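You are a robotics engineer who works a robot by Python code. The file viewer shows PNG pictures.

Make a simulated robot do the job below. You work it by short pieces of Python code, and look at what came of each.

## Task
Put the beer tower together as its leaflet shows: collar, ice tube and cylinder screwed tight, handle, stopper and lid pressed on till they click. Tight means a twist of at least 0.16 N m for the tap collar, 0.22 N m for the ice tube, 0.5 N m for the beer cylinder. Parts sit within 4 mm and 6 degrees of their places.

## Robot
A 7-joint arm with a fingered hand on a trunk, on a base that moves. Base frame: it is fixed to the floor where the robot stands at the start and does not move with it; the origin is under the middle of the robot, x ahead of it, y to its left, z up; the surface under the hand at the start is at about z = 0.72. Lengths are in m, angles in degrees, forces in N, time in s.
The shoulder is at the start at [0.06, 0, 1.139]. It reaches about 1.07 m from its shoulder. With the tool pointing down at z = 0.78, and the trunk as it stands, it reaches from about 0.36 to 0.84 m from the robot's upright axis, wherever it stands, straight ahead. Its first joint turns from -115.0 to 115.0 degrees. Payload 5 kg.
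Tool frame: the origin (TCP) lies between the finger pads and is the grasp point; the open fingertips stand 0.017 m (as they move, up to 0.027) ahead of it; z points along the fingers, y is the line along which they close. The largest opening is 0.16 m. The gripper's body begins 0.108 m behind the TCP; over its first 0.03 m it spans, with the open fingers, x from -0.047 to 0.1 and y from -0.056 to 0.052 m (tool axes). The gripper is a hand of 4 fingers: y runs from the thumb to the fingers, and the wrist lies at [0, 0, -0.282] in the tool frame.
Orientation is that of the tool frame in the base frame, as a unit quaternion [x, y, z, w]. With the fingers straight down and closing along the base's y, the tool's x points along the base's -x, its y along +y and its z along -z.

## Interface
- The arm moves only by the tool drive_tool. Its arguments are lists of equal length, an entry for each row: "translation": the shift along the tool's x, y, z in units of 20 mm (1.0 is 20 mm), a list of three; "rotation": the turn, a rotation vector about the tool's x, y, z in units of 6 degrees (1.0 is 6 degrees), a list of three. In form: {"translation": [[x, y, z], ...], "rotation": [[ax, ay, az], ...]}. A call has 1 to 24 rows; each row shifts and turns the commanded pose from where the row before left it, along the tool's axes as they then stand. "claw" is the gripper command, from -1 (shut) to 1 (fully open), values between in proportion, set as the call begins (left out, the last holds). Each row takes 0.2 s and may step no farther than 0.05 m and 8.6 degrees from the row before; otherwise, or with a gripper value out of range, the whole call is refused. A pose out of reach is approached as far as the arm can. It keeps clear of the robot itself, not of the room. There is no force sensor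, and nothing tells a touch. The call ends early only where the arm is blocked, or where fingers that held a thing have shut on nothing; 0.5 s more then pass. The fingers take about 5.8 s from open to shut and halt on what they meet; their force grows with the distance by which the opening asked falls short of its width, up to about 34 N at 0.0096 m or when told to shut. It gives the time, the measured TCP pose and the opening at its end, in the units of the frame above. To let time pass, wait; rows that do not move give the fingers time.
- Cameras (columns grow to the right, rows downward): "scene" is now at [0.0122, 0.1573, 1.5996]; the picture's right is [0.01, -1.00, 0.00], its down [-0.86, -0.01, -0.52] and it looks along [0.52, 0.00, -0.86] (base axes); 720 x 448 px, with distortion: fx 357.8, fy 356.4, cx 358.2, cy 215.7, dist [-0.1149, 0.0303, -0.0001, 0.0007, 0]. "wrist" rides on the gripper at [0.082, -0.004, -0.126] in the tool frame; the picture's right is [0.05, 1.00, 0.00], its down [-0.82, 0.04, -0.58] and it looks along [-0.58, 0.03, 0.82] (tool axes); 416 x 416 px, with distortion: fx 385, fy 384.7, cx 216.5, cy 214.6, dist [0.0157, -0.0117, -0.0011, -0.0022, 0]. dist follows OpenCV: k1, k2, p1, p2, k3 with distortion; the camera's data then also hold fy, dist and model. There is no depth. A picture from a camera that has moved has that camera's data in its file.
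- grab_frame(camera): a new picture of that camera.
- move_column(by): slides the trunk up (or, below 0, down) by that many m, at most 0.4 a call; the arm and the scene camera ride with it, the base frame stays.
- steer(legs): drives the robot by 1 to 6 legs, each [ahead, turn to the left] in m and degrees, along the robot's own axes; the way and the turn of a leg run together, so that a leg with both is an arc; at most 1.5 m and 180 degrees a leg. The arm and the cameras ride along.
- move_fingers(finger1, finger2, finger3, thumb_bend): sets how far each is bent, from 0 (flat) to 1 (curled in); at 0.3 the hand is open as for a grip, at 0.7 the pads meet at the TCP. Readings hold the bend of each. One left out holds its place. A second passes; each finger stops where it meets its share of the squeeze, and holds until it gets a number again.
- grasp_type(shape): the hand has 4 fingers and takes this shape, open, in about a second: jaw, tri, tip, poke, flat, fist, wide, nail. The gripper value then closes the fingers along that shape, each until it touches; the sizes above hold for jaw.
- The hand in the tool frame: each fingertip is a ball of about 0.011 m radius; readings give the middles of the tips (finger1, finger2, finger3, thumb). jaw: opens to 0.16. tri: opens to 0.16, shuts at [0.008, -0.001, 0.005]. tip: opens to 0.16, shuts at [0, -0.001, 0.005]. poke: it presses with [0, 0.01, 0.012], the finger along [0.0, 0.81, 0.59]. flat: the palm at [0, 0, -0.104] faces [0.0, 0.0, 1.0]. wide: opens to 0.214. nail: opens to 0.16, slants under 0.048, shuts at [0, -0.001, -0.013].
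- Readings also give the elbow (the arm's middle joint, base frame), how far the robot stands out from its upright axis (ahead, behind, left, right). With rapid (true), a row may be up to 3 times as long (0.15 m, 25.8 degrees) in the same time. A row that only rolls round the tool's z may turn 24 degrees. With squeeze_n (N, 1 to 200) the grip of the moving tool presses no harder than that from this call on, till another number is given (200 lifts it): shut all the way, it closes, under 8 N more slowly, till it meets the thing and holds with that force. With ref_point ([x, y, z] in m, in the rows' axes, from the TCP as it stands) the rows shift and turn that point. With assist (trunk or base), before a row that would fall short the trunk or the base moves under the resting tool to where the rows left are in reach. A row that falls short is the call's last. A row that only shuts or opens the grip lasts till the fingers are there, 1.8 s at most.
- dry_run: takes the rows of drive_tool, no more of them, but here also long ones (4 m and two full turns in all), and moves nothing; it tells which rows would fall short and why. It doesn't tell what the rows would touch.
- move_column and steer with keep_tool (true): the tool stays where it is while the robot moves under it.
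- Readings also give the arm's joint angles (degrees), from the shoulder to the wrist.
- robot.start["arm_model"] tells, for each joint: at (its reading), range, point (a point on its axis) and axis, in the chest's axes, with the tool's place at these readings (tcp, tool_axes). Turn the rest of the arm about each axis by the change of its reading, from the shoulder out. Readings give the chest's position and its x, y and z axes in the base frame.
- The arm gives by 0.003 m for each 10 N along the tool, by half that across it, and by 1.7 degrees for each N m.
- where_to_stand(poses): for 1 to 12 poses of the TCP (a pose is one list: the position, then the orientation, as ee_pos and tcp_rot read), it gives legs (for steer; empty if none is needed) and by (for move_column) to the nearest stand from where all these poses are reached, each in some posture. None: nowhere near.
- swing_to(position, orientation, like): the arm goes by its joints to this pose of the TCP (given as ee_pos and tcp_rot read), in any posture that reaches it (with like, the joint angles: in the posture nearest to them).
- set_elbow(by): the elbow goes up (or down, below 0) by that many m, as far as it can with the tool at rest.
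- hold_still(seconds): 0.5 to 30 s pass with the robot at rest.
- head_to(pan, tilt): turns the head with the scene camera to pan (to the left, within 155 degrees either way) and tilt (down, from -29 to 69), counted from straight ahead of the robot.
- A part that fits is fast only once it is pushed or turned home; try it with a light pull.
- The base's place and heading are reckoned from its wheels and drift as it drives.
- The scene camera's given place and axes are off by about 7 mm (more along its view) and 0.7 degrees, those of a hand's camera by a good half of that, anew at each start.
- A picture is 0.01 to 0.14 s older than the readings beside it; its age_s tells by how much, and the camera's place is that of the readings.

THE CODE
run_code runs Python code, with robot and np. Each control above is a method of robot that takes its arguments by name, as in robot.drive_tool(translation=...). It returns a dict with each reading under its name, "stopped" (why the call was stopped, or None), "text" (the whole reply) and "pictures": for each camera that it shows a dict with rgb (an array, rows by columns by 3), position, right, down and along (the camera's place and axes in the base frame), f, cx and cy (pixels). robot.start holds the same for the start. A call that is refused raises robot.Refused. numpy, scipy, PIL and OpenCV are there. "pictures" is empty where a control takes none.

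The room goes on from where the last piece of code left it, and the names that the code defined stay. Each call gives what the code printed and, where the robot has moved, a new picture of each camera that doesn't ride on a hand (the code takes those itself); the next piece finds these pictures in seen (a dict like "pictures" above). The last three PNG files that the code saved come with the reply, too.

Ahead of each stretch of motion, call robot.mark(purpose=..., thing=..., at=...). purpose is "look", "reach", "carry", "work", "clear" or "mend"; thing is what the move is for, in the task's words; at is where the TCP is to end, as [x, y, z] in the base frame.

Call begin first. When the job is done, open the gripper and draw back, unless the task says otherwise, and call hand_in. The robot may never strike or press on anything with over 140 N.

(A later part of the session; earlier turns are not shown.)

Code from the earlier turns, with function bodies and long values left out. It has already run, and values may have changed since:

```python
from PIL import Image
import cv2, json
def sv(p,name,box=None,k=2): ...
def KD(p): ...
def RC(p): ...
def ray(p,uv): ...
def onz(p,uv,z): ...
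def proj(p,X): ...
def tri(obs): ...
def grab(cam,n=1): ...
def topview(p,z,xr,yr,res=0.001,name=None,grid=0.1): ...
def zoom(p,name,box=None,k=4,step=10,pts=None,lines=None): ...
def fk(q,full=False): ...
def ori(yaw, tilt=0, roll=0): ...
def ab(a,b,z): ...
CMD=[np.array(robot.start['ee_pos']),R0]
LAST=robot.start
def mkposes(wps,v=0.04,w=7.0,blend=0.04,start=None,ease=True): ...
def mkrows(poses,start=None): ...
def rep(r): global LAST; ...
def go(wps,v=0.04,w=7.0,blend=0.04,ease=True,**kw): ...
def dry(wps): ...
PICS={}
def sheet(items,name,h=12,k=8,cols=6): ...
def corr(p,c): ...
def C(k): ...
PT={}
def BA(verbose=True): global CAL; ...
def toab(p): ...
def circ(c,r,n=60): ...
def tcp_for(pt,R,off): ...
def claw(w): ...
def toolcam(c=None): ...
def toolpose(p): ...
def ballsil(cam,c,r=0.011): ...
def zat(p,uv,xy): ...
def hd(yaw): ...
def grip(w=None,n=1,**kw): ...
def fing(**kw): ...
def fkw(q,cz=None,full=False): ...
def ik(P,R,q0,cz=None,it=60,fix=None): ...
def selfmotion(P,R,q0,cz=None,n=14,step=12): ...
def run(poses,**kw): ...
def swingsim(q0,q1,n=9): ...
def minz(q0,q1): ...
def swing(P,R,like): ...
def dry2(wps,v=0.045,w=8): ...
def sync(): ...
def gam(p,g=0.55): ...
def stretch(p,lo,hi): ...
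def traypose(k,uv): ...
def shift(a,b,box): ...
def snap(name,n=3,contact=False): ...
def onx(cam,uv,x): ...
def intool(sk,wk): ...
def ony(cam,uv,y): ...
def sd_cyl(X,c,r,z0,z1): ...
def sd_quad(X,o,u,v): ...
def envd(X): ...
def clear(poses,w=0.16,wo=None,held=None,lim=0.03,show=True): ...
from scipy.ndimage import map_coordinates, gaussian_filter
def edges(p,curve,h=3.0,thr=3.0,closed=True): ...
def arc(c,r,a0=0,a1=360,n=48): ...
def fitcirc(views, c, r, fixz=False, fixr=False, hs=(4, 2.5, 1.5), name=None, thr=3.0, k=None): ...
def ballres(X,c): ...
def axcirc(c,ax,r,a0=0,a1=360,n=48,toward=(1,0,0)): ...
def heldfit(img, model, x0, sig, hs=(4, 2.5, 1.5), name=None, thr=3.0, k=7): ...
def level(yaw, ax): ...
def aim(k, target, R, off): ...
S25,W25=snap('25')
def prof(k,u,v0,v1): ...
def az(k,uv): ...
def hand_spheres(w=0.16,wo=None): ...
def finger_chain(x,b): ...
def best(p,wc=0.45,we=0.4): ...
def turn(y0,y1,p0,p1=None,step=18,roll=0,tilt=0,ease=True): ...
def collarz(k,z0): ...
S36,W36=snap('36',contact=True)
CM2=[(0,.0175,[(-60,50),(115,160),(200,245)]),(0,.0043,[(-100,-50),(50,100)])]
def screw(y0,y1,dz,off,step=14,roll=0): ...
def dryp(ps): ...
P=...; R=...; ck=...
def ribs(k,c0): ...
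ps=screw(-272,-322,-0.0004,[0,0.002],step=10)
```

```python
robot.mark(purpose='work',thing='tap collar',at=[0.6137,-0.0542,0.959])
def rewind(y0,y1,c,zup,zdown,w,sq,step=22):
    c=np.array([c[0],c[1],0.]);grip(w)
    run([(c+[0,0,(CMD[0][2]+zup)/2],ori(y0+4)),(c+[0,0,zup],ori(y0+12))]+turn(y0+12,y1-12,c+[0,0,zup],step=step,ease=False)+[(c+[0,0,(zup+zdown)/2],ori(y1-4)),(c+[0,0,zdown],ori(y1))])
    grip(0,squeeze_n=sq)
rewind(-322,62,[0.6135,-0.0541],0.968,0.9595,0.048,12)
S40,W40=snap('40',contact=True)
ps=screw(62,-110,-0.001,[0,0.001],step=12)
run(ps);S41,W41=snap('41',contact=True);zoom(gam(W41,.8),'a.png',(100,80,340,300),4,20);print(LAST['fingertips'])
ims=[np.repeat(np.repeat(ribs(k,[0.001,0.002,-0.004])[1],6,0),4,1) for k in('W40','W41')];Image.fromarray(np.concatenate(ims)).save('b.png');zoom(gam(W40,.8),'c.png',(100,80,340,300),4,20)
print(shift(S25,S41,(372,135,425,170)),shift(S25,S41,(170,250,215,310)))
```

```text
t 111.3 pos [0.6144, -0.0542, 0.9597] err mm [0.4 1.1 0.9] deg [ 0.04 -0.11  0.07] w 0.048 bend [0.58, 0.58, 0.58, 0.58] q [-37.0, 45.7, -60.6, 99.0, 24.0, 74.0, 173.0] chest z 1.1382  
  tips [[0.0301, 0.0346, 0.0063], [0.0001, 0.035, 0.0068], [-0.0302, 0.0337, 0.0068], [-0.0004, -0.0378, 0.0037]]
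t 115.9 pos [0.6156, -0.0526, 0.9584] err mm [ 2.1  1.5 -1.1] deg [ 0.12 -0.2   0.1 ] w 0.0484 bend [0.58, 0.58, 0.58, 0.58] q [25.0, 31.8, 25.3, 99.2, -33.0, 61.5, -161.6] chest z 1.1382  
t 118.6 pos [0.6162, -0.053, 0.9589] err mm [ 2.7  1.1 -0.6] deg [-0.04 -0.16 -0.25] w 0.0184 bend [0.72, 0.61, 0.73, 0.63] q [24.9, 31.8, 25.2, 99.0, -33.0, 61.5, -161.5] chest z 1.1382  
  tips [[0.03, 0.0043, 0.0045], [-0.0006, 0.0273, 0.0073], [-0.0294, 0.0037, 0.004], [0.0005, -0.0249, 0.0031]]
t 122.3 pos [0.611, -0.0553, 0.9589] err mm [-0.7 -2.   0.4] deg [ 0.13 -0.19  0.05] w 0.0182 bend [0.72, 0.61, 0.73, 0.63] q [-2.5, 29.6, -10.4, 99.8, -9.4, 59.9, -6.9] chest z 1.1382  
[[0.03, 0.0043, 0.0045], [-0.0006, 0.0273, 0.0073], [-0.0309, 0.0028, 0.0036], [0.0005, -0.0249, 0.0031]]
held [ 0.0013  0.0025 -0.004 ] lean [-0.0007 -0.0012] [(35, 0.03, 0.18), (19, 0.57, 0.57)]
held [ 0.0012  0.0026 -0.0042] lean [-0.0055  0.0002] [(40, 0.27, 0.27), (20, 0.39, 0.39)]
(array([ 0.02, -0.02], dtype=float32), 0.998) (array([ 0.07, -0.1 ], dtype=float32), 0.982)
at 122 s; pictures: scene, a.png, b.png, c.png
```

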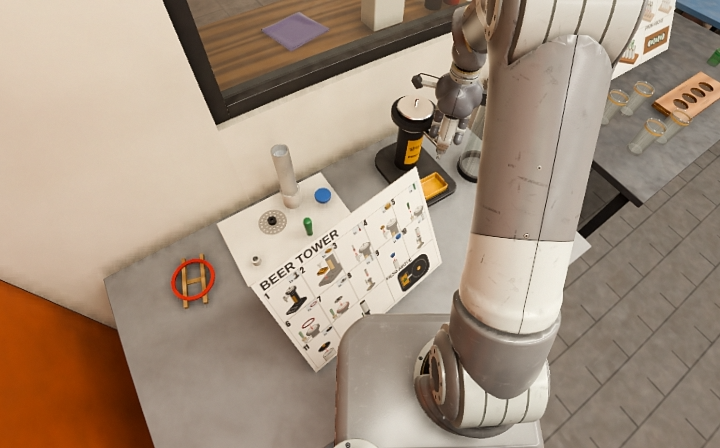

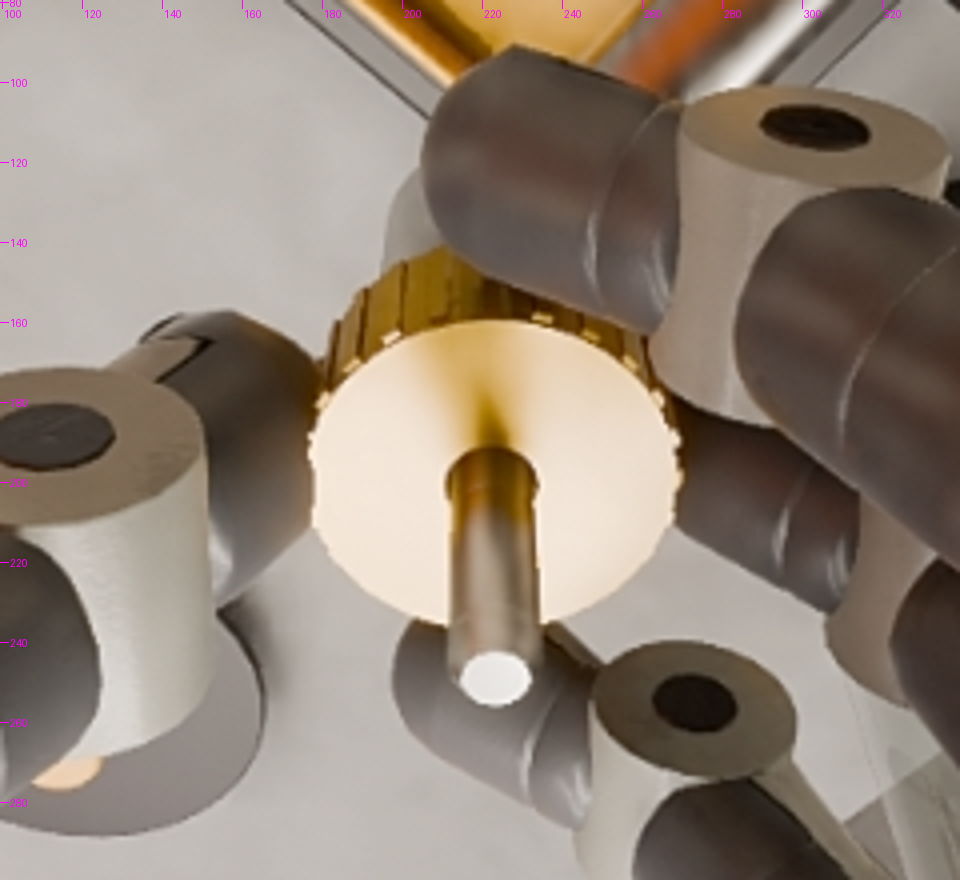

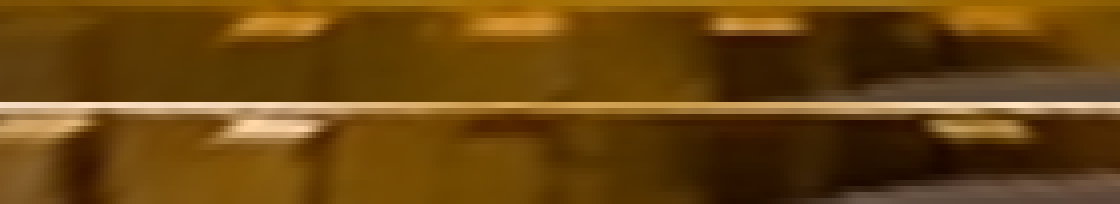

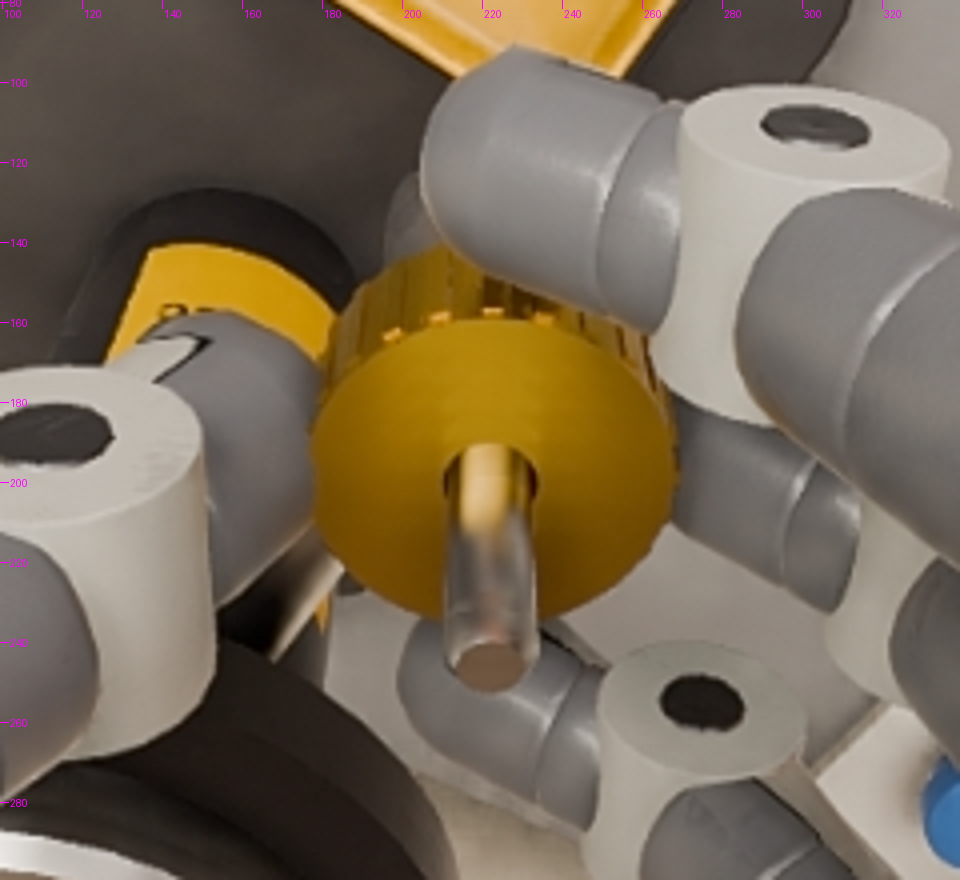

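```python
def ribsheet(keys,name):
    Image.fromarray(np.concatenate([np.repeat(np.repeat(ribs(k,[0.001,0.002,-0.004])[1],6,0),4,1) for k in keys])).save(name)
run(screw(-110,-282,-0.001,[0,0.001],step=12));S42,W42=snap('42',contact=True);zoom(gam(W42,.8),'a.png',(100,80,340,300),4,20);print(LAST['fingertips'])
ribsheet(['W41','W42'],'b.png');print(shift(S25,S42,(372,135,405,170)),shift(S25,S42,(170,250,215,310)))
```

```text
t 125.8 pos [0.6136, -0.0537, 0.9583] err mm [0.  0.1 0.8] deg [-0.03 -0.32 -0.18] w 0.0186 bend [0.72, 0.61, 0.73, 0.63] q [-33.7, 41.8, -54.1, 99.4, 19.8, 69.6, 138.5] chest z 1.1384  
[[0.03, 0.0043, 0.0045], [-0.0004, 0.0278, 0.006], [-0.0309, 0.0028, 0.0036], [0.0005, -0.0249, 0.0031]]
held [ 0.0012  0.0026 -0.0042] lean [-0.0055  0.0002] [(40, 0.27, 0.27), (20, 0.39, 0.39)]
held [ 0.0009  0.0025 -0.0041] lean [-0.0016  0.0001] [(37, 0.04, 0.14), (17, 0.45, 0.45)]
None (array([0.03, 0.07], dtype=float32), 0.981)
at 126 s; pictures: scene, a.png, b.png
```

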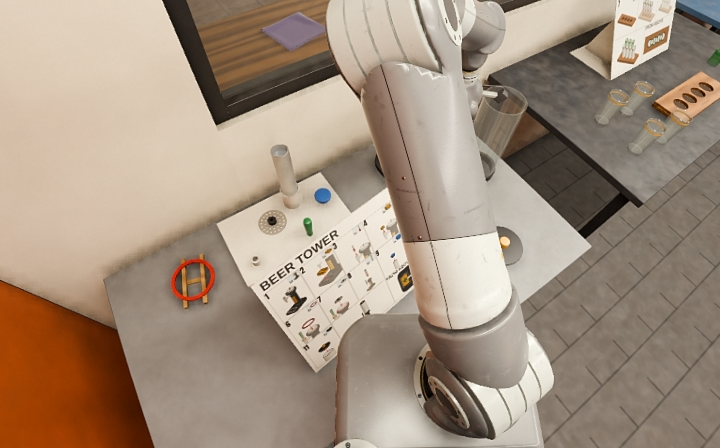

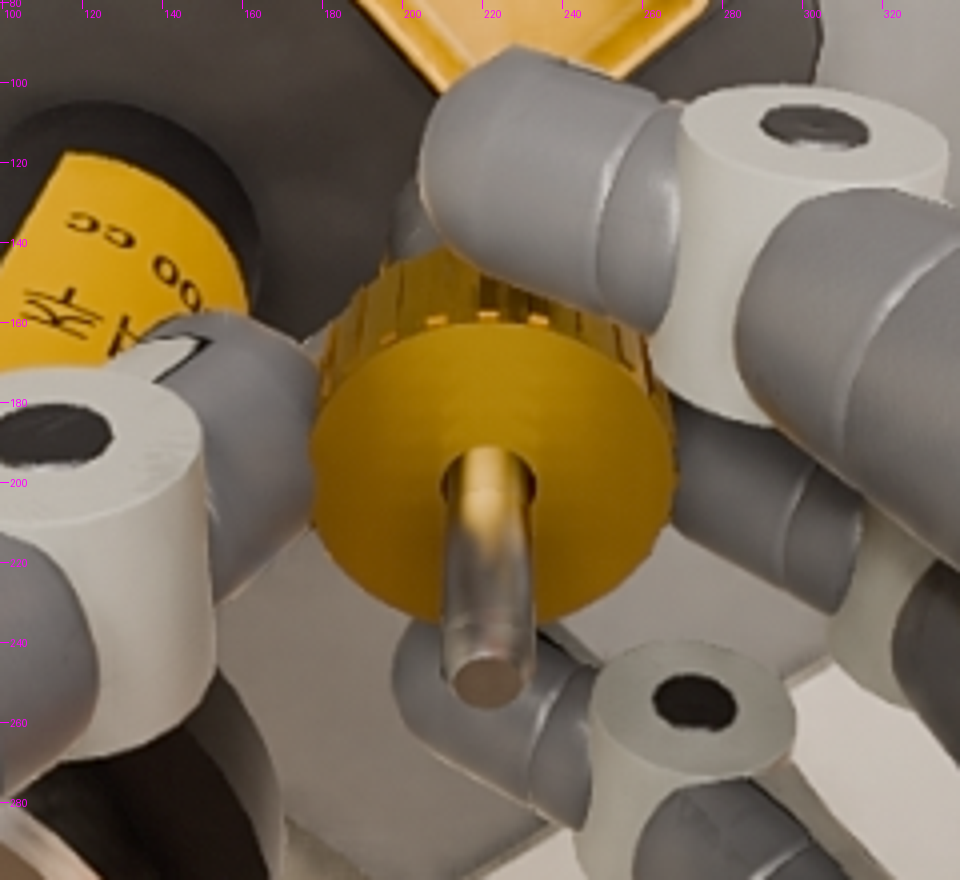

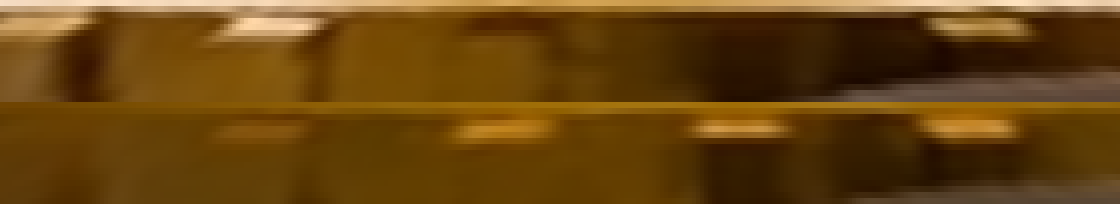

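```python
rewind(-282,60,[0.6132,-0.0543],0.967,0.9575,0.048,12)
S43,W43=snap('43',contact=True)
run(screw(60,-112,-0.001,[0,0.001],step=12));S44,W44=snap('44',contact=True);zoom(gam(W44,.8),'a.png',(100,80,340,300),4,20);print(LAST['fingertips'])
ribsheet(['W43','W44'],'b.png');print(shift(S25,S44,(372,135,425,170)),shift(S25,S44,(170,250,215,310)))
```

```text
t 127.3 pos [0.6131, -0.0536, 0.9569] err mm [-0.5  0.2 -0.6] deg [-0.03 -0.32  0.23] w 0.0478 bend [0.58, 0.58, 0.58, 0.58] q [-33.7, 41.8, -54.0, 99.5, 19.8, 69.5, 138.2] chest z 1.1384  
  tips [[0.03, 0.034, 0.0067], [0.0002, 0.0344, 0.0053], [-0.0299, 0.0343, 0.0057], [0.0005, -0.037, 0.0035]]
t 131.5 pos [0.6142, -0.0555, 0.9558] err mm [ 1.  -1.2 -1.7] deg [-0.16  0.04  0.16] w 0.0478 bend [0.58, 0.58, 0.58, 0.58] q [24.2, 31.8, 24.2, 99.3, -32.7, 61.3, -159.9] chest z 1.1384  
t 134.0 pos [0.6149, -0.0571, 0.955] err mm [ 1.7 -2.8 -2.5] deg [-0.11  0.2  -0.16] w 0.02 bend [0.73, 0.61, 0.72, 0.63] q [24.2, 31.9, 24.1, 99.1, -32.6, 61.3, -159.7] chest z 1.1384  
  tips [[0.0307, 0.0047, 0.0038], [0.0002, 0.0277, 0.0063], [-0.0309, 0.0051, 0.0049], [-0.0004, -0.0264, 0.0035]]
t 137.5 pos [0.6105, -0.0525, 0.9554] err mm [-0.9  0.9 -1.1] deg [0.19 0.13 0.14] w 0.018 bend [0.73, 0.61, 0.73, 0.63] q [-4.9, 30.2, -13.6, 99.7, -7.0, 59.9, -6.9] chest z 1.1382  
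[[0.0299, 0.0032, 0.0049], [0.0002, 0.0277, 0.0063], [-0.0294, 0.0038, 0.0044], [0.0003, -0.0257, 0.0038]]
held [-0.0001  0.0019 -0.004 ] lean [ 0.0006 -0.0002] [(12, -0.05, 0.28), (7, -0.32, 0.32)]
held [-0.0007  0.0026 -0.004 ] lean [0.0002 0.0003] [(22, 0.03, 0.15), (20, 0.33, 0.33)]
(array([0.04, 0.02], dtype=float32), 0.998) (array([ 0.05, -0.06], dtype=float32), 0.99)
at 138 s; pictures: scene, a.png, b.png
```

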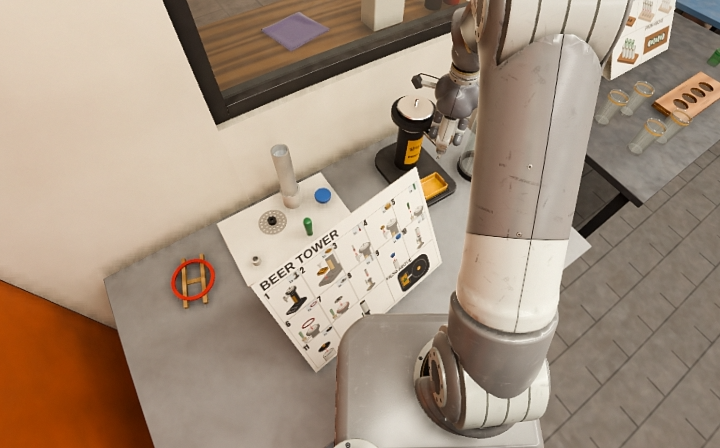

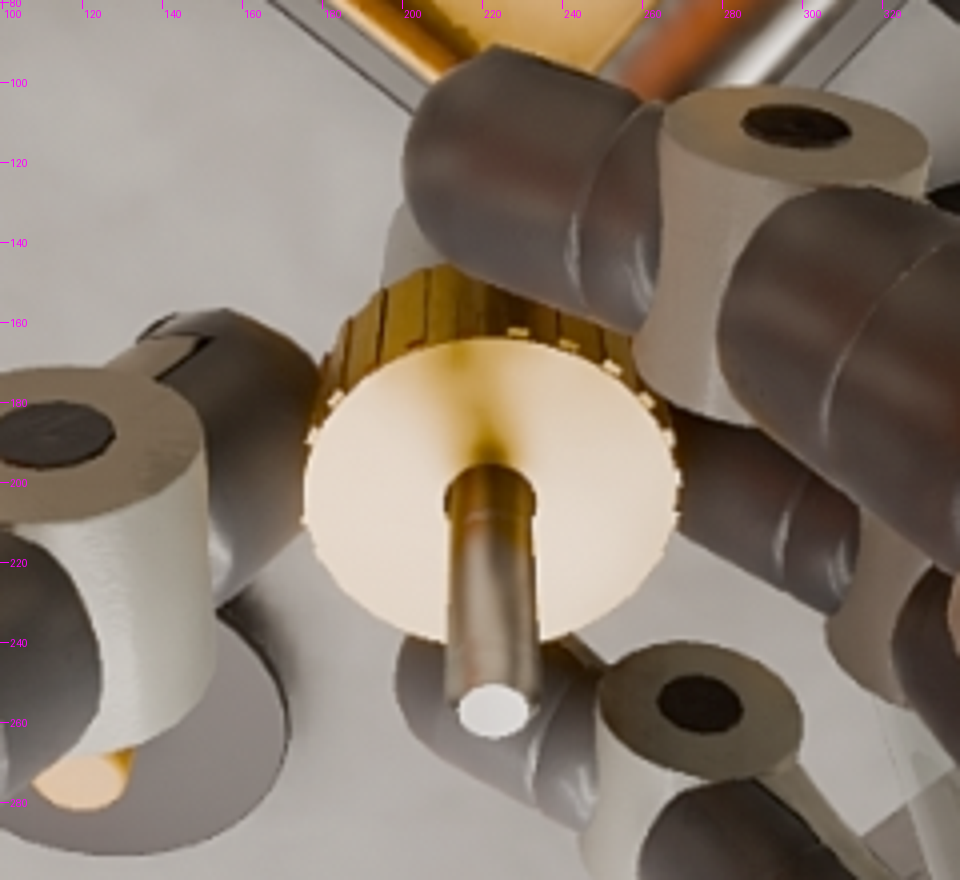

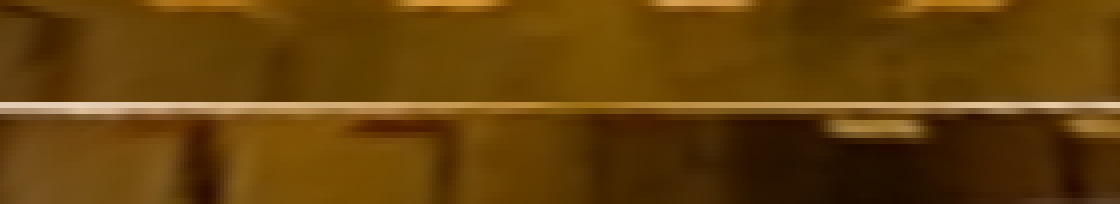

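```python
def ribsheet(keys,name,x0=0.0):
    ims=[]
    for k in keys:
        c,_=heldfit(PICS[k],[(0,.018,[(115,160),(200,245)]),(0,.0044,[(-100,-50),(50,100)])],[x0,0.002,-0.005,0,0],[.003,.003,.0003,.001,.001],hs=(6,4,2))
        ims.append(np.repeat(np.repeat(ribs(k,c)[1],6,0),4,1))
    Image.fromarray(np.concatenate(ims)).save(name)
ribsheet(['W43','W44'],'b.png',-0.0005);zoom(gam(W43,.8),'a.png',(100,80,340,300),4,20)
def protr(k,hole,top):
    p=C(k);P,R=toolpose(PICS[k]);t=onz(p,top,0.9905);return zat(p,hole,t)[2]
for k,h,t in[('W36',(221,200),(221.5,242.3)),('W37',(220.7,200.5),(221.4,245)),('W38',(224,202.3),(224.8,247)),('W39',(223.6,201.2),(223.8,246.7)),('W40',(222,200),(222,246.2)),('W41',(222.3,200.6),(223.3,249)),('W42',(221.6,200.9),(221.2,250)),('W44',(222,205),(222.8,257))]:print(k,round(protr(k,h,t),4))
```

```text
held [-0.0011  0.0023 -0.005 ] lean [-0.0009 -0.002 ] [(17, 0.11, 0.2), (14, 0.29, 0.32)]
held [-0.0008  0.0023 -0.0052] lean [-0.0044 -0.0009] [(32, 0.32, 0.32), (13, 0.14, 0.14)]
held [-0.0007  0.0024 -0.0051] lean [-0.0014  0.0022] [(17, 0.27, 0.33), (11, 0.28, 0.28)]
held [-0.0001  0.0025 -0.0052] lean [-0.005   0.0003] [(38, 0.33, 0.35), (20, 0.31, 0.31)]
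W36 0.9643
W37 0.963
W38 0.9633
W39 0.9627
W40 0.9623
W41 0.9613
W42 0.9609
W44 0.9599
at 138 s; pictures: b.png, a.png
```

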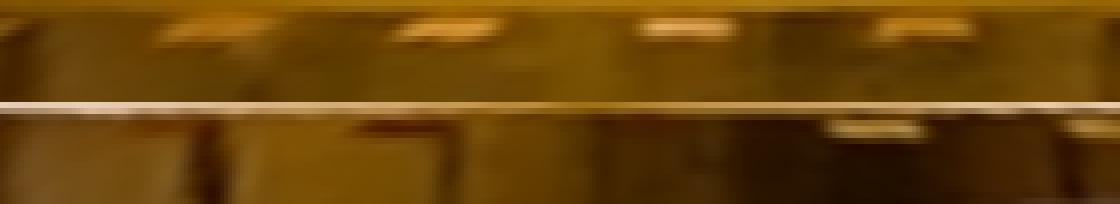

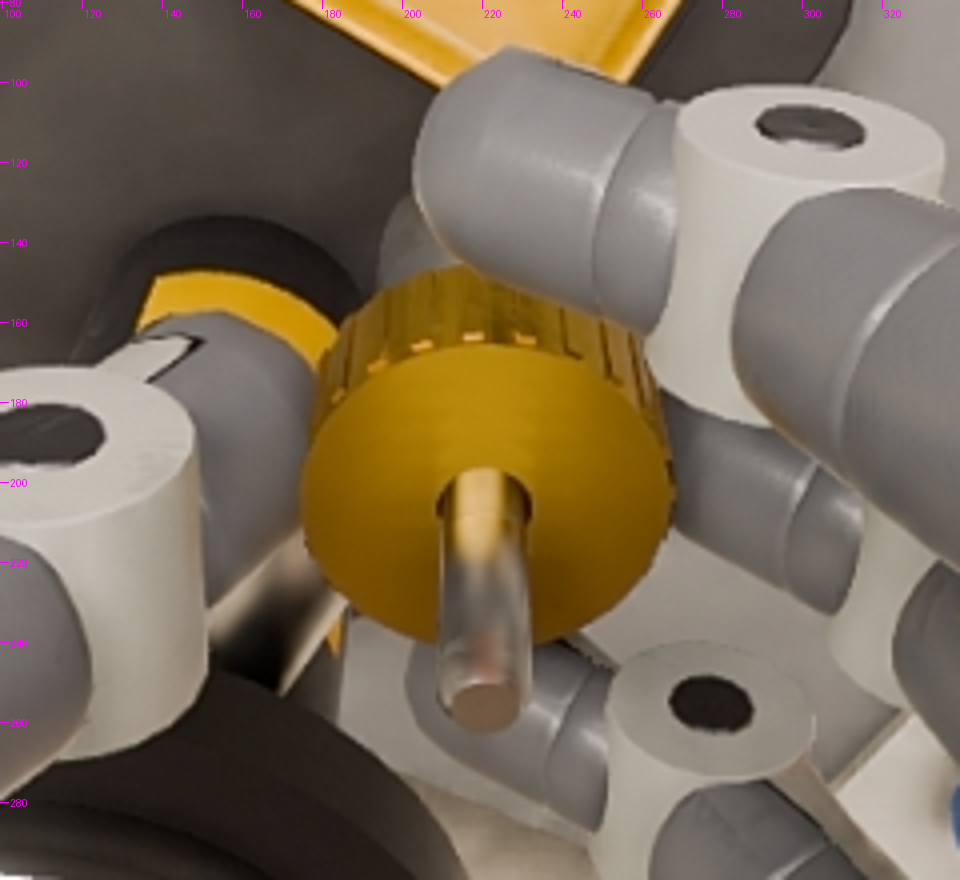

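```python
run(screw(-112,-209,-0.0005,[0,0.001],step=12));S45,W45=snap('45',contact=True);zoom(gam(W45,.8),'a.png',(100,80,340,300),4,20);print(LAST['fingertips'])
ribsheet(['W44','W45'],'b.png');print(shift(S25,S45,(372,135,425,170)),shift(S25,S45,(170,250,215,310)))
```

```text
t 139.9 pos [0.6152, -0.0521, 0.9552] err mm [ 2.4  0.8 -0.8] deg [ 0.16 -0.28 -0.07] w 0.0175 bend [0.73, 0.61, 0.73, 0.63] q [-22.3, 34.7, -36.6, 99.6, 8.1, 63.0, 77.5] chest z 1.1382  
[[0.0299, 0.0032, 0.0049], [0.0002, 0.0277, 0.0063], [-0.0294, 0.0038, 0.0044], [0.0003, -0.0257, 0.0038]]
held [-0.0006  0.0026 -0.0051] lean [-0.0021  0.0003] [(18, 0.12, 0.12), (20, 0.54, 0.54)]
held [-0.0001  0.0025 -0.0053] lean [-0.0051  0.0002] [(38, 0.33, 0.35), (20, 0.32, 0.32)]
held [-0.0005  0.0026 -0.0051] lean [-0.0019 -0.0001] [(18, 0.13, 0.13), (20, 0.65, 0.65)]
held [ 0.      0.0024 -0.0052] lean [-0.0051  0.0006] [(38, 0.29, 0.34), (20, 0.55, 0.55)]
(array([0.04, 0.04], dtype=float32), 0.988) (array([ 0.05, -0.02], dtype=float32), 0.988)
at 140 s; pictures: scene, a.png, b.png
```

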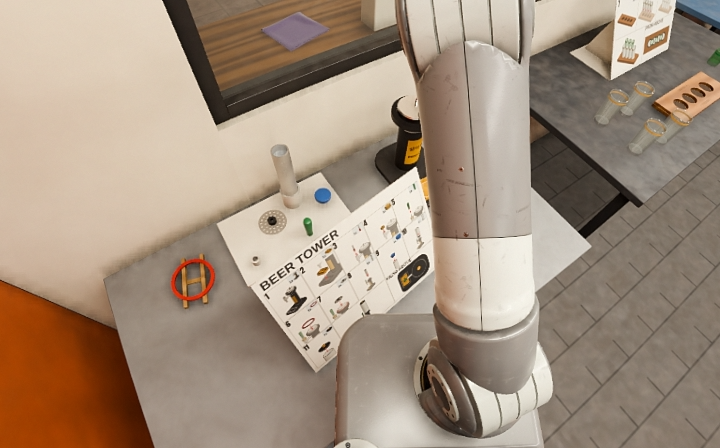

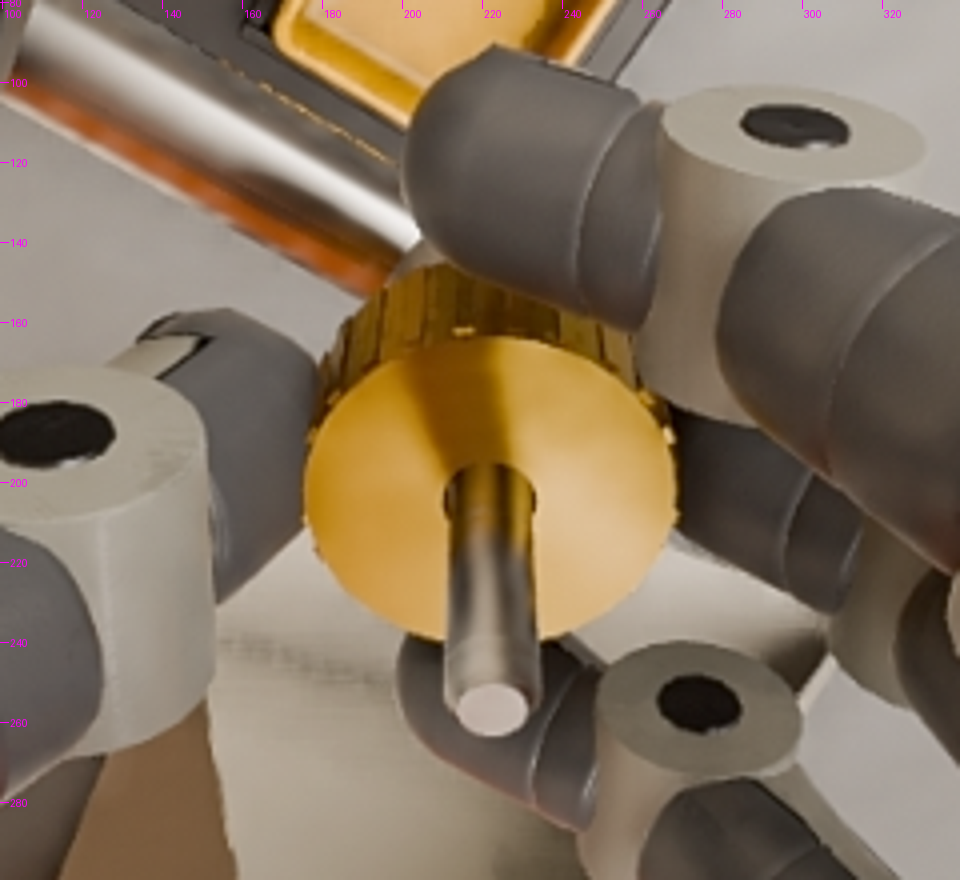

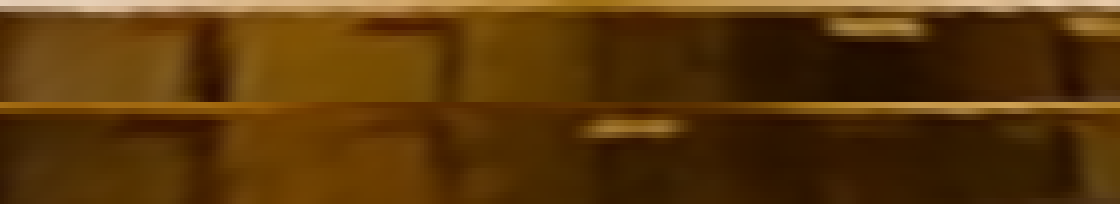

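```python
run(screw(-209,-306,-0.0005,[0,0.001],step=12));S46,W46=snap('46',contact=True);zoom(gam(W46,.8),'a.png',(100,80,340,300),4,20);print(LAST['fingertips'])
ribsheet(['W45','W46'],'b.png')
```

```text
t 142.1 pos [0.6154, -0.0556, 0.9541] err mm [ 2.3 -1.2 -1.4] deg [ 0.   -0.51  0.26] w 0.0168 bend [0.73, 0.61, 0.73, 0.64] q [-37.6, 46.6, -61.5, 99.4, 25.5, 73.8, 155.9] chest z 1.1382  
[[0.03, 0.0017, 0.0039], [0.0002, 0.0277, 0.0063], [-0.0294, 0.0038, 0.0044], [0.0003, -0.0257, 0.0038]]
held [-0.0005  0.0026 -0.0051] lean [-0.0019 -0.0001] [(18, 0.13, 0.13), (20, 0.65, 0.65)]
held [ 0.      0.0024 -0.0052] lean [-0.0051  0.0006] [(38, 0.29, 0.34), (20, 0.55, 0.55)]
held [ 0.0003  0.0026 -0.005 ] lean [-0.0004 -0.0016] [(18, 0.0, 0.2), (15, 0.16, 0.27)]
held [ 0.0006  0.0026 -0.0052] lean [-0.004   0.0001] [(34, 0.24, 0.27), (14, 0.25, 0.28)]
at 142 s; pictures: scene, a.png, b.png
```

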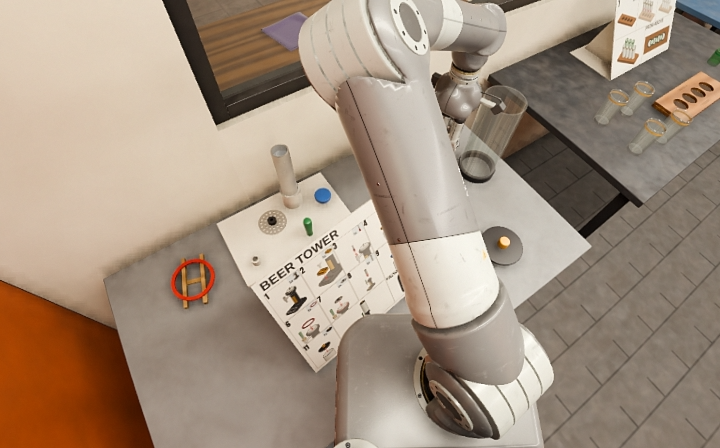

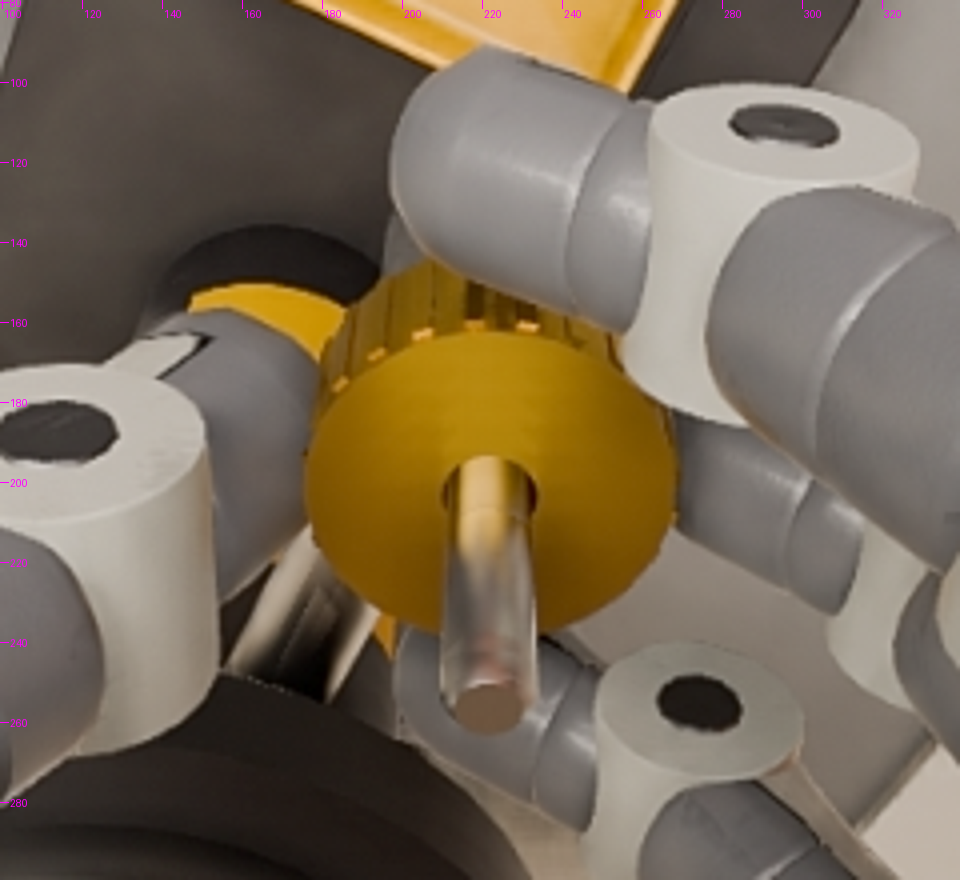

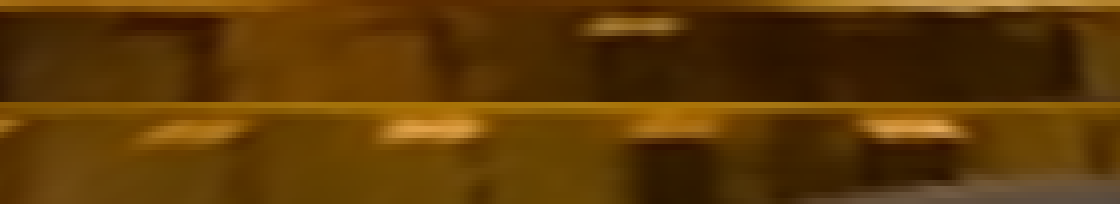

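```python
ps=screw(-306,-313,0,[0,0.001],step=2);run([(CMD[0],CMD[1])]*2+ps,claw=-1,squeeze_n=17);S47,W47=snap('47',contact=True);zoom(gam(W47,.8),'a.png',(100,80,340,300),4,20);print(LAST['fingertips'])
ribsheet(['W45','W46','W47'],'b.png')
```

```text
t 144.1 pos [0.6167, -0.0552, 0.9546] err mm [ 3.6 -0.7 -0.9] deg [-0.26  0.01  0.13] w 0.0159 bend [0.74, 0.61, 0.74, 0.64] q [-38.9, 49.1, -64.6, 99.0, 27.5, 76.5, 160.4] chest z 1.1402  
[[0.0301, 0.0, 0.0028], [-0.0005, 0.0286, 0.0062], [-0.0298, 0.0009, 0.0028], [0.0003, -0.0257, 0.0038]]
held [-0.0005  0.0026 -0.0051] lean [-0.0019 -0.0001] [(18, 0.13, 0.13), (20, 0.65, 0.65)]
held [ 0.      0.0024 -0.0052] lean [-0.0051  0.0006] [(38, 0.29, 0.34), (20, 0.55, 0.55)]
held [ 0.0003  0.0026 -0.005 ] lean [-0.0004 -0.0016] [(18, 0.0, 0.2), (15, 0.16, 0.27)]
held [ 0.0006  0.0026 -0.0052] lean [-0.004   0.0001] [(34, 0.24, 0.27), (14, 0.25, 0.28)]
held [ 0.001   0.0033 -0.005 ] lean [ 0.0001 -0.0029] [(18, -0.04, 0.27), (12, 0.15, 0.24)]
held [ 0.0012  0.0033 -0.0051] lean [-0.0036 -0.0008] [(31, 0.25, 0.26), (12, 0.17, 0.21)]
at 144 s; pictures: scene, a.png, b.png
```

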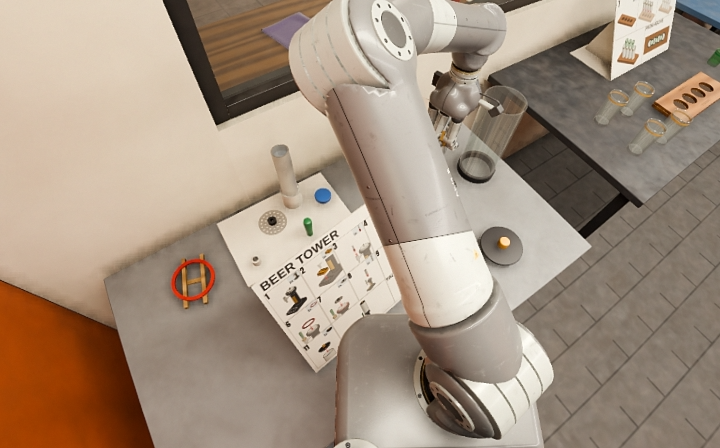

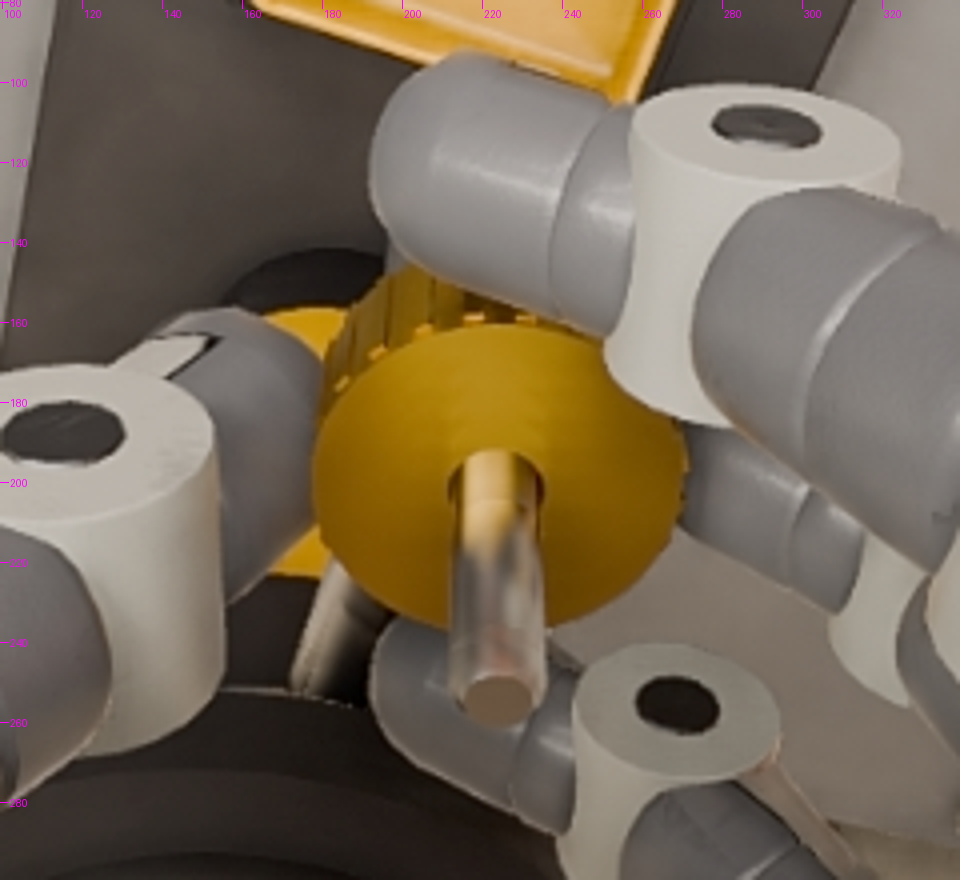

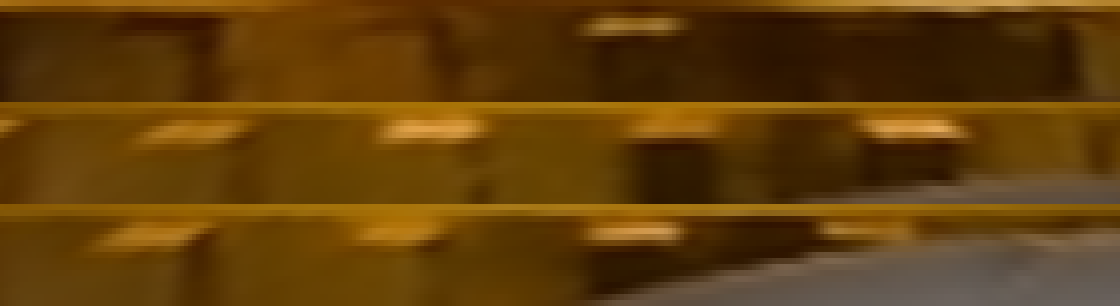

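```python
c=CMD[0]+np.array([0.0016,-0.0009,0]);ps=turn(-313,-329,c,step=3.5);run([(c,CMD[1])]*2+ps,claw=-1,squeeze_n=21);S48,W48=snap('48',6,contact=True);print(LAST['fingertips'])
robot.mark(purpose='clear',thing='tap collar',at=[0.61,-0.054,1.04])
grip(0.046);S49,W49=snap('49',6)
ribsheet(['W47','W48','W49'],'b.png')
def base_lines():
    F=np.array([PT[n] for n in('fNR','fNL','fFL','fFR','fNR')]);return [np.linspace(F[i],F[i+1],8) for i in range(4)]+[arc([0.7145,0.0093,0.945],.061),arc([0.7145,0.0093,0.9585],.0465)]
zoom(gam(W48,.8),'a.png',None,2.4,50,lines=[proj(C('W48'),l) for l in base_lines()]);zoom(gam(W49,.8),'c.png',None,2.4,50,lines=[proj(C('W49'),l) for l in base_lines()])
for k in('W45','W46','W47','W48','W49'):
    P,R=toolpose(PICS[k]['raw']);c=PICS[k]['cmd'];print(k,np.round(np.degrees((R*c[1].inv()).as_rotvec()),2))
```

```text
t 146.4 pos [0.6167, -0.0566, 0.9556] err mm [ 2.  -1.2  0.1] deg [ 0.03 -0.11  0.07] w 0.0145 bend [0.75, 0.61, 0.75, 0.64] q [-43.2, 59.7, -76.6, 98.8, 35.1, 88.0, 165.5] chest z 1.1411  
[[0.0303, -0.0038, 0.0023], [-0.0005, 0.0289, 0.0071], [-0.0292, -0.0024, 0.0022], [0.0006, -0.024, 0.0036]]
t 147.9 pos [0.6153, -0.0556, 0.9536] err mm [ 0.6 -0.2 -1.9] deg [0.08 0.14 0.1 ] w 0.0472 bend [0.59, 0.58, 0.59, 0.58] q [-43.5, 59.6, -76.6, 99.0, 35.1, 88.0, 165.4] chest z 1.141  
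  tips [[0.0307, 0.0338, 0.0064], [-0.0002, 0.0356, 0.0057], [-0.0299, 0.0326, 0.0063], [0.0001, -0.0364, 0.0042]]
held [ 0.001   0.0033 -0.005 ] lean [ 0.0001 -0.0029] [(18, -0.04, 0.27), (12, 0.15, 0.24)]
held [ 0.0012  0.0033 -0.0051] lean [-0.0036 -0.0008] [(31, 0.25, 0.26), (12, 0.17, 0.21)]
held [-0.001   0.0023 -0.005 ] lean [0.0003 0.0001] [(5, -0.26, 0.65), (5, -0.19, 0.25)]
held [-0.0008  0.0024 -0.005 ] lean [0.0007 0.0005] [(11, -0.26, 0.38), (3, -0.35, 0.35)]
held [ 0.0006  0.0026 -0.005 ] lean [-0.0004 -0.0021] [(18, 0.04, 0.23), (14, 0.09, 0.23)]
held [ 0.0009  0.0026 -0.0052] lean [-0.0041 -0.0009] [(32, 0.31, 0.33), (12, 0.02, 0.11)]
W45 [ 0.12 -0.29 -0.01]
W46 [ 0.01 -0.44  0.43]
W47 [-0.09 -0.09  0.18]
W48 [ 0.02 -0.12  0.13]
W49 [-0.02 -0.09  0.11]
at 148 s; pictures: scene, b.png, a.png, c.png
```

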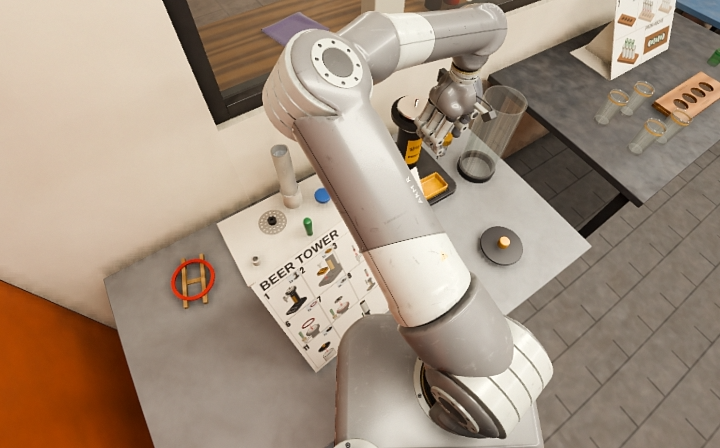

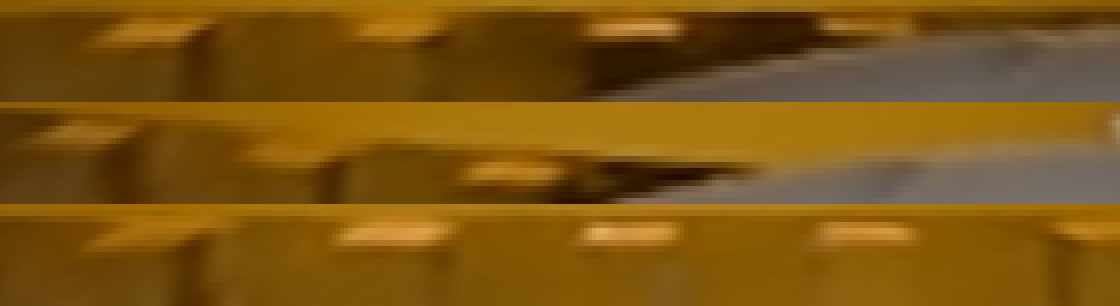

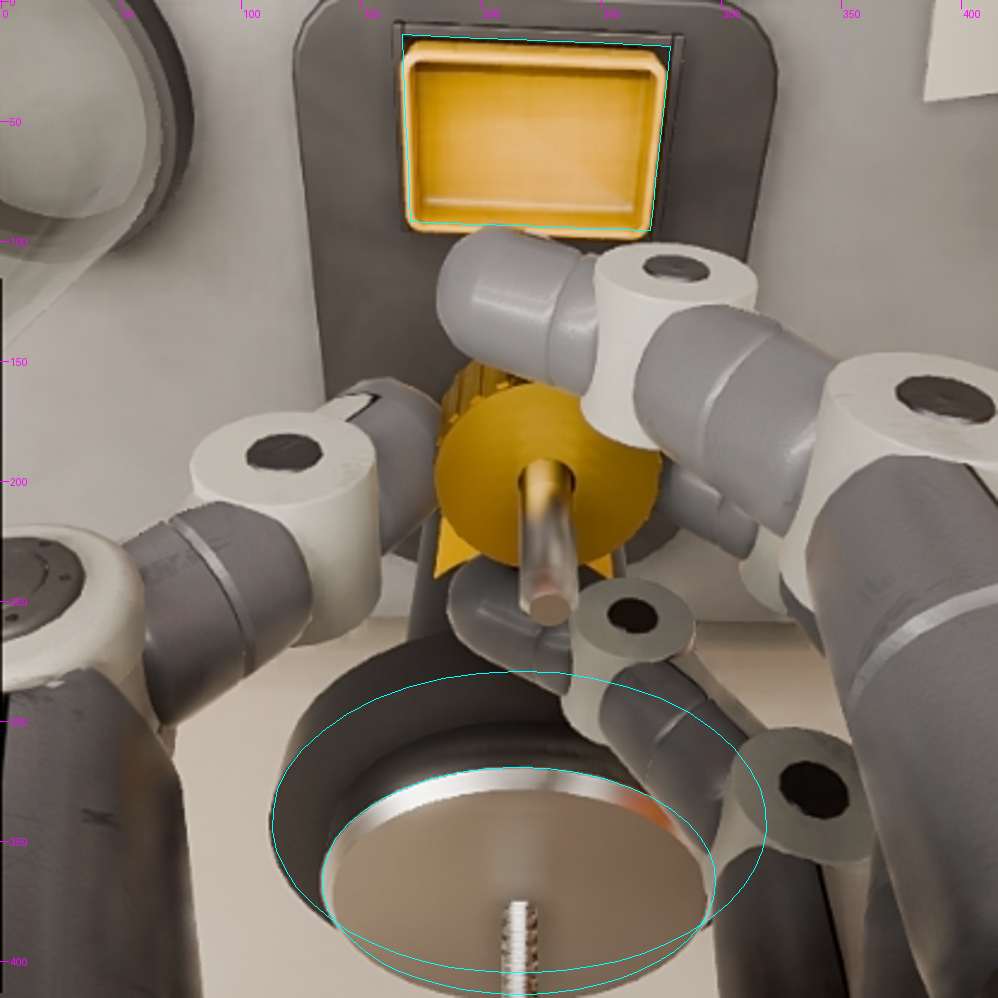

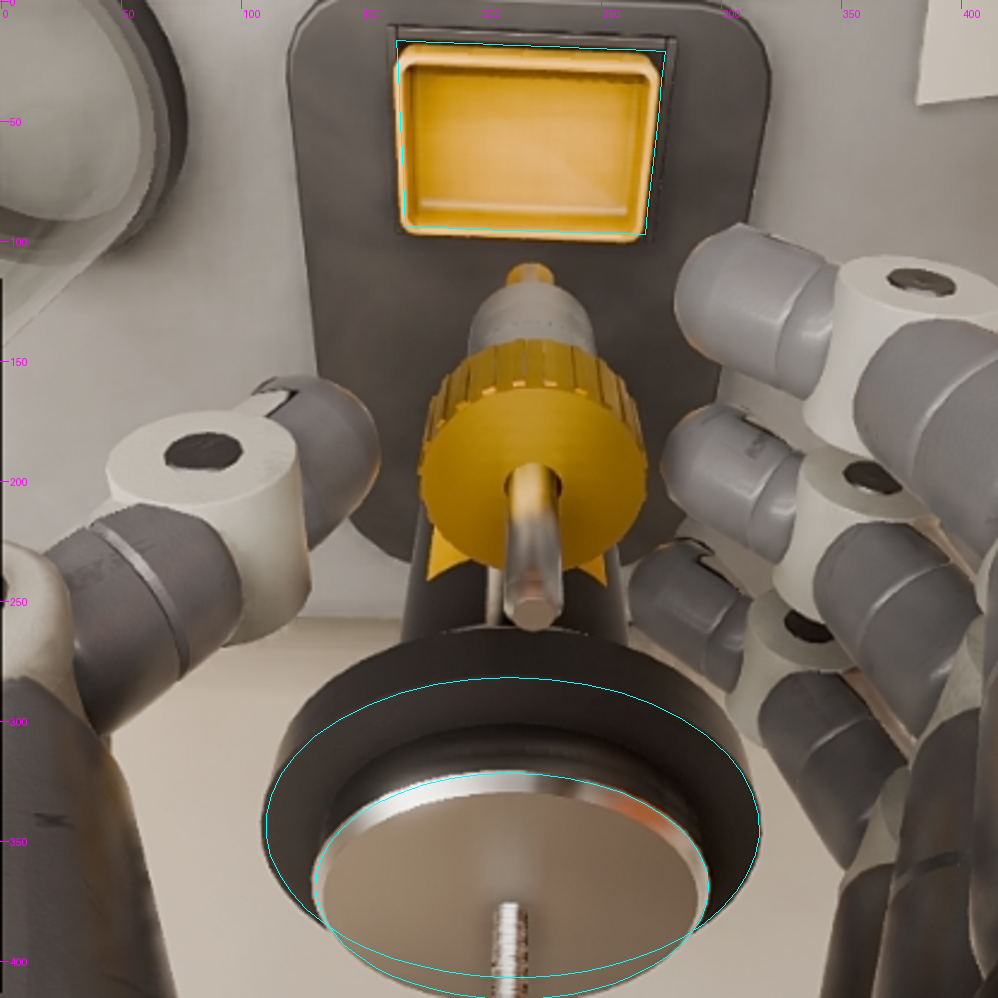

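```python
print(protr('W46',(221.8,203.3),(221.8,256)),protr('W49',(222,202),(222.3,254.7)))
def ribsheet(keys,name):
    ims=[]
    for k in keys:
        im=PICS[k]['rgb'].astype(float);bestc=None;G=np.linalg.norm([np.gradient(gaussian_filter(im,(1,1,0)),axis=a) for a in(0,1)],axis=(0,3))
        for x in np.arange(-.003,.0041,.0004):
            for y in np.arange(-.002,.0071,.0004):
                uv=np.concatenate([proj(toolcam(),axcirc([x,y,-.005],[0,0,1],r,a0,a1,12)) for r,a0,a1 in[(.018,115,160),(.018,200,245),(.0044,-100,-50),(.0044,50,100),(.018,-50,20)]]);s=np.sqrt(map_coordinates(G,[uv[:,1],uv[:,0]],order=1)).sum()
                if bestc is None or s>bestc[0]:bestc=(s,[x,y,-.005])
        ims.append(np.repeat(np.repeat(ribs(k,bestc[1])[1],6,0),4,1))
    Image.fromarray(np.concatenate(ims)).save(name)
robot.mark(purpose='work',thing='tap collar',at=[0.6137,-0.0542,0.955])
c=np.array([0.6135,-0.0541,0])
run([(c+[0,0,.960],ori(-325)),(c+[0,0,.965],ori(-317))]+turn(-317,18,c+[0,0,.965],step=22,ease=False)+[(c+[0,0,.960],ori(26)),(c+[0,0,.9555]-0.002*hd(120),ori(30))])
grip(0,squeeze_n=20);S50,W50=snap('50',contact=True)
run(screw(30,-7.5,-0.0002,[0,0.002],step=6));S51,W51=snap('51',contact=True);print(LAST['fingertips'])
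ribsheet(['W49','W50','W51'],'b.png');zoom(gam(W51,.8),'a.png',(100,80,340,300),4,20)
```

```text
0.960018661665192 0.9597658622393737
t 152.3 pos [0.6158, -0.0559, 0.9546] err mm [ 1.3 -0.1 -0.9] deg [-0.03  0.11  0.27] w 0.0469 bend [0.59, 0.58, 0.59, 0.58] q [11.6, 30.4, 7.6, 98.9, -21.0, 59.7, -138.2] chest z 1.1412  
t 155.4 pos [0.6171, -0.0579, 0.9536] err mm [ 2.6 -2.1 -1.9] deg [ 0.03 -0.11  0.02] w 0.0161 bend [0.75, 0.6, 0.74, 0.64] q [11.7, 30.5, 7.5, 98.8, -20.9, 59.7, -138.2] chest z 1.1412  
  tips [[0.0306, -0.0041, 0.002], [0.0004, 0.0304, 0.0058], [-0.0296, 0.0008, 0.0021], [-0.0002, -0.0218, 0.003]]
t 157.3 pos [0.6145, -0.0592, 0.9552] err mm [ 1.3 -3.1 -0.1] deg [-0.24 -0.21  0.73] w 0.0139 bend [0.76, 0.6, 0.74, 0.65] q [4.7, 29.9, -1.5, 99.4, -15.1, 59.0, -105.5] chest z 1.1414  
[[0.0296, -0.0064, 0.002], [-0.0003, 0.0307, 0.0066], [-0.0306, -0.0002, 0.0021], [-0.0002, -0.0218, 0.003]]
held [ 0.0009  0.0026 -0.0051] lean [-0.0042 -0.0009] [(32, 0.32, 0.33), (12, 0.02, 0.11)]
held [ 0.0007  0.0059 -0.0051] lean [-0.0038 -0.    ] [(25, 0.4, 0.51), (11, 0.12, 0.12)]
held [ 0.0026  0.006  -0.0051] lean [-0.0026 -0.0003] [(26, 0.22, 0.25), (15, 0.43, 0.49)]
at 157 s; pictures: scene, b.png, a.png
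```

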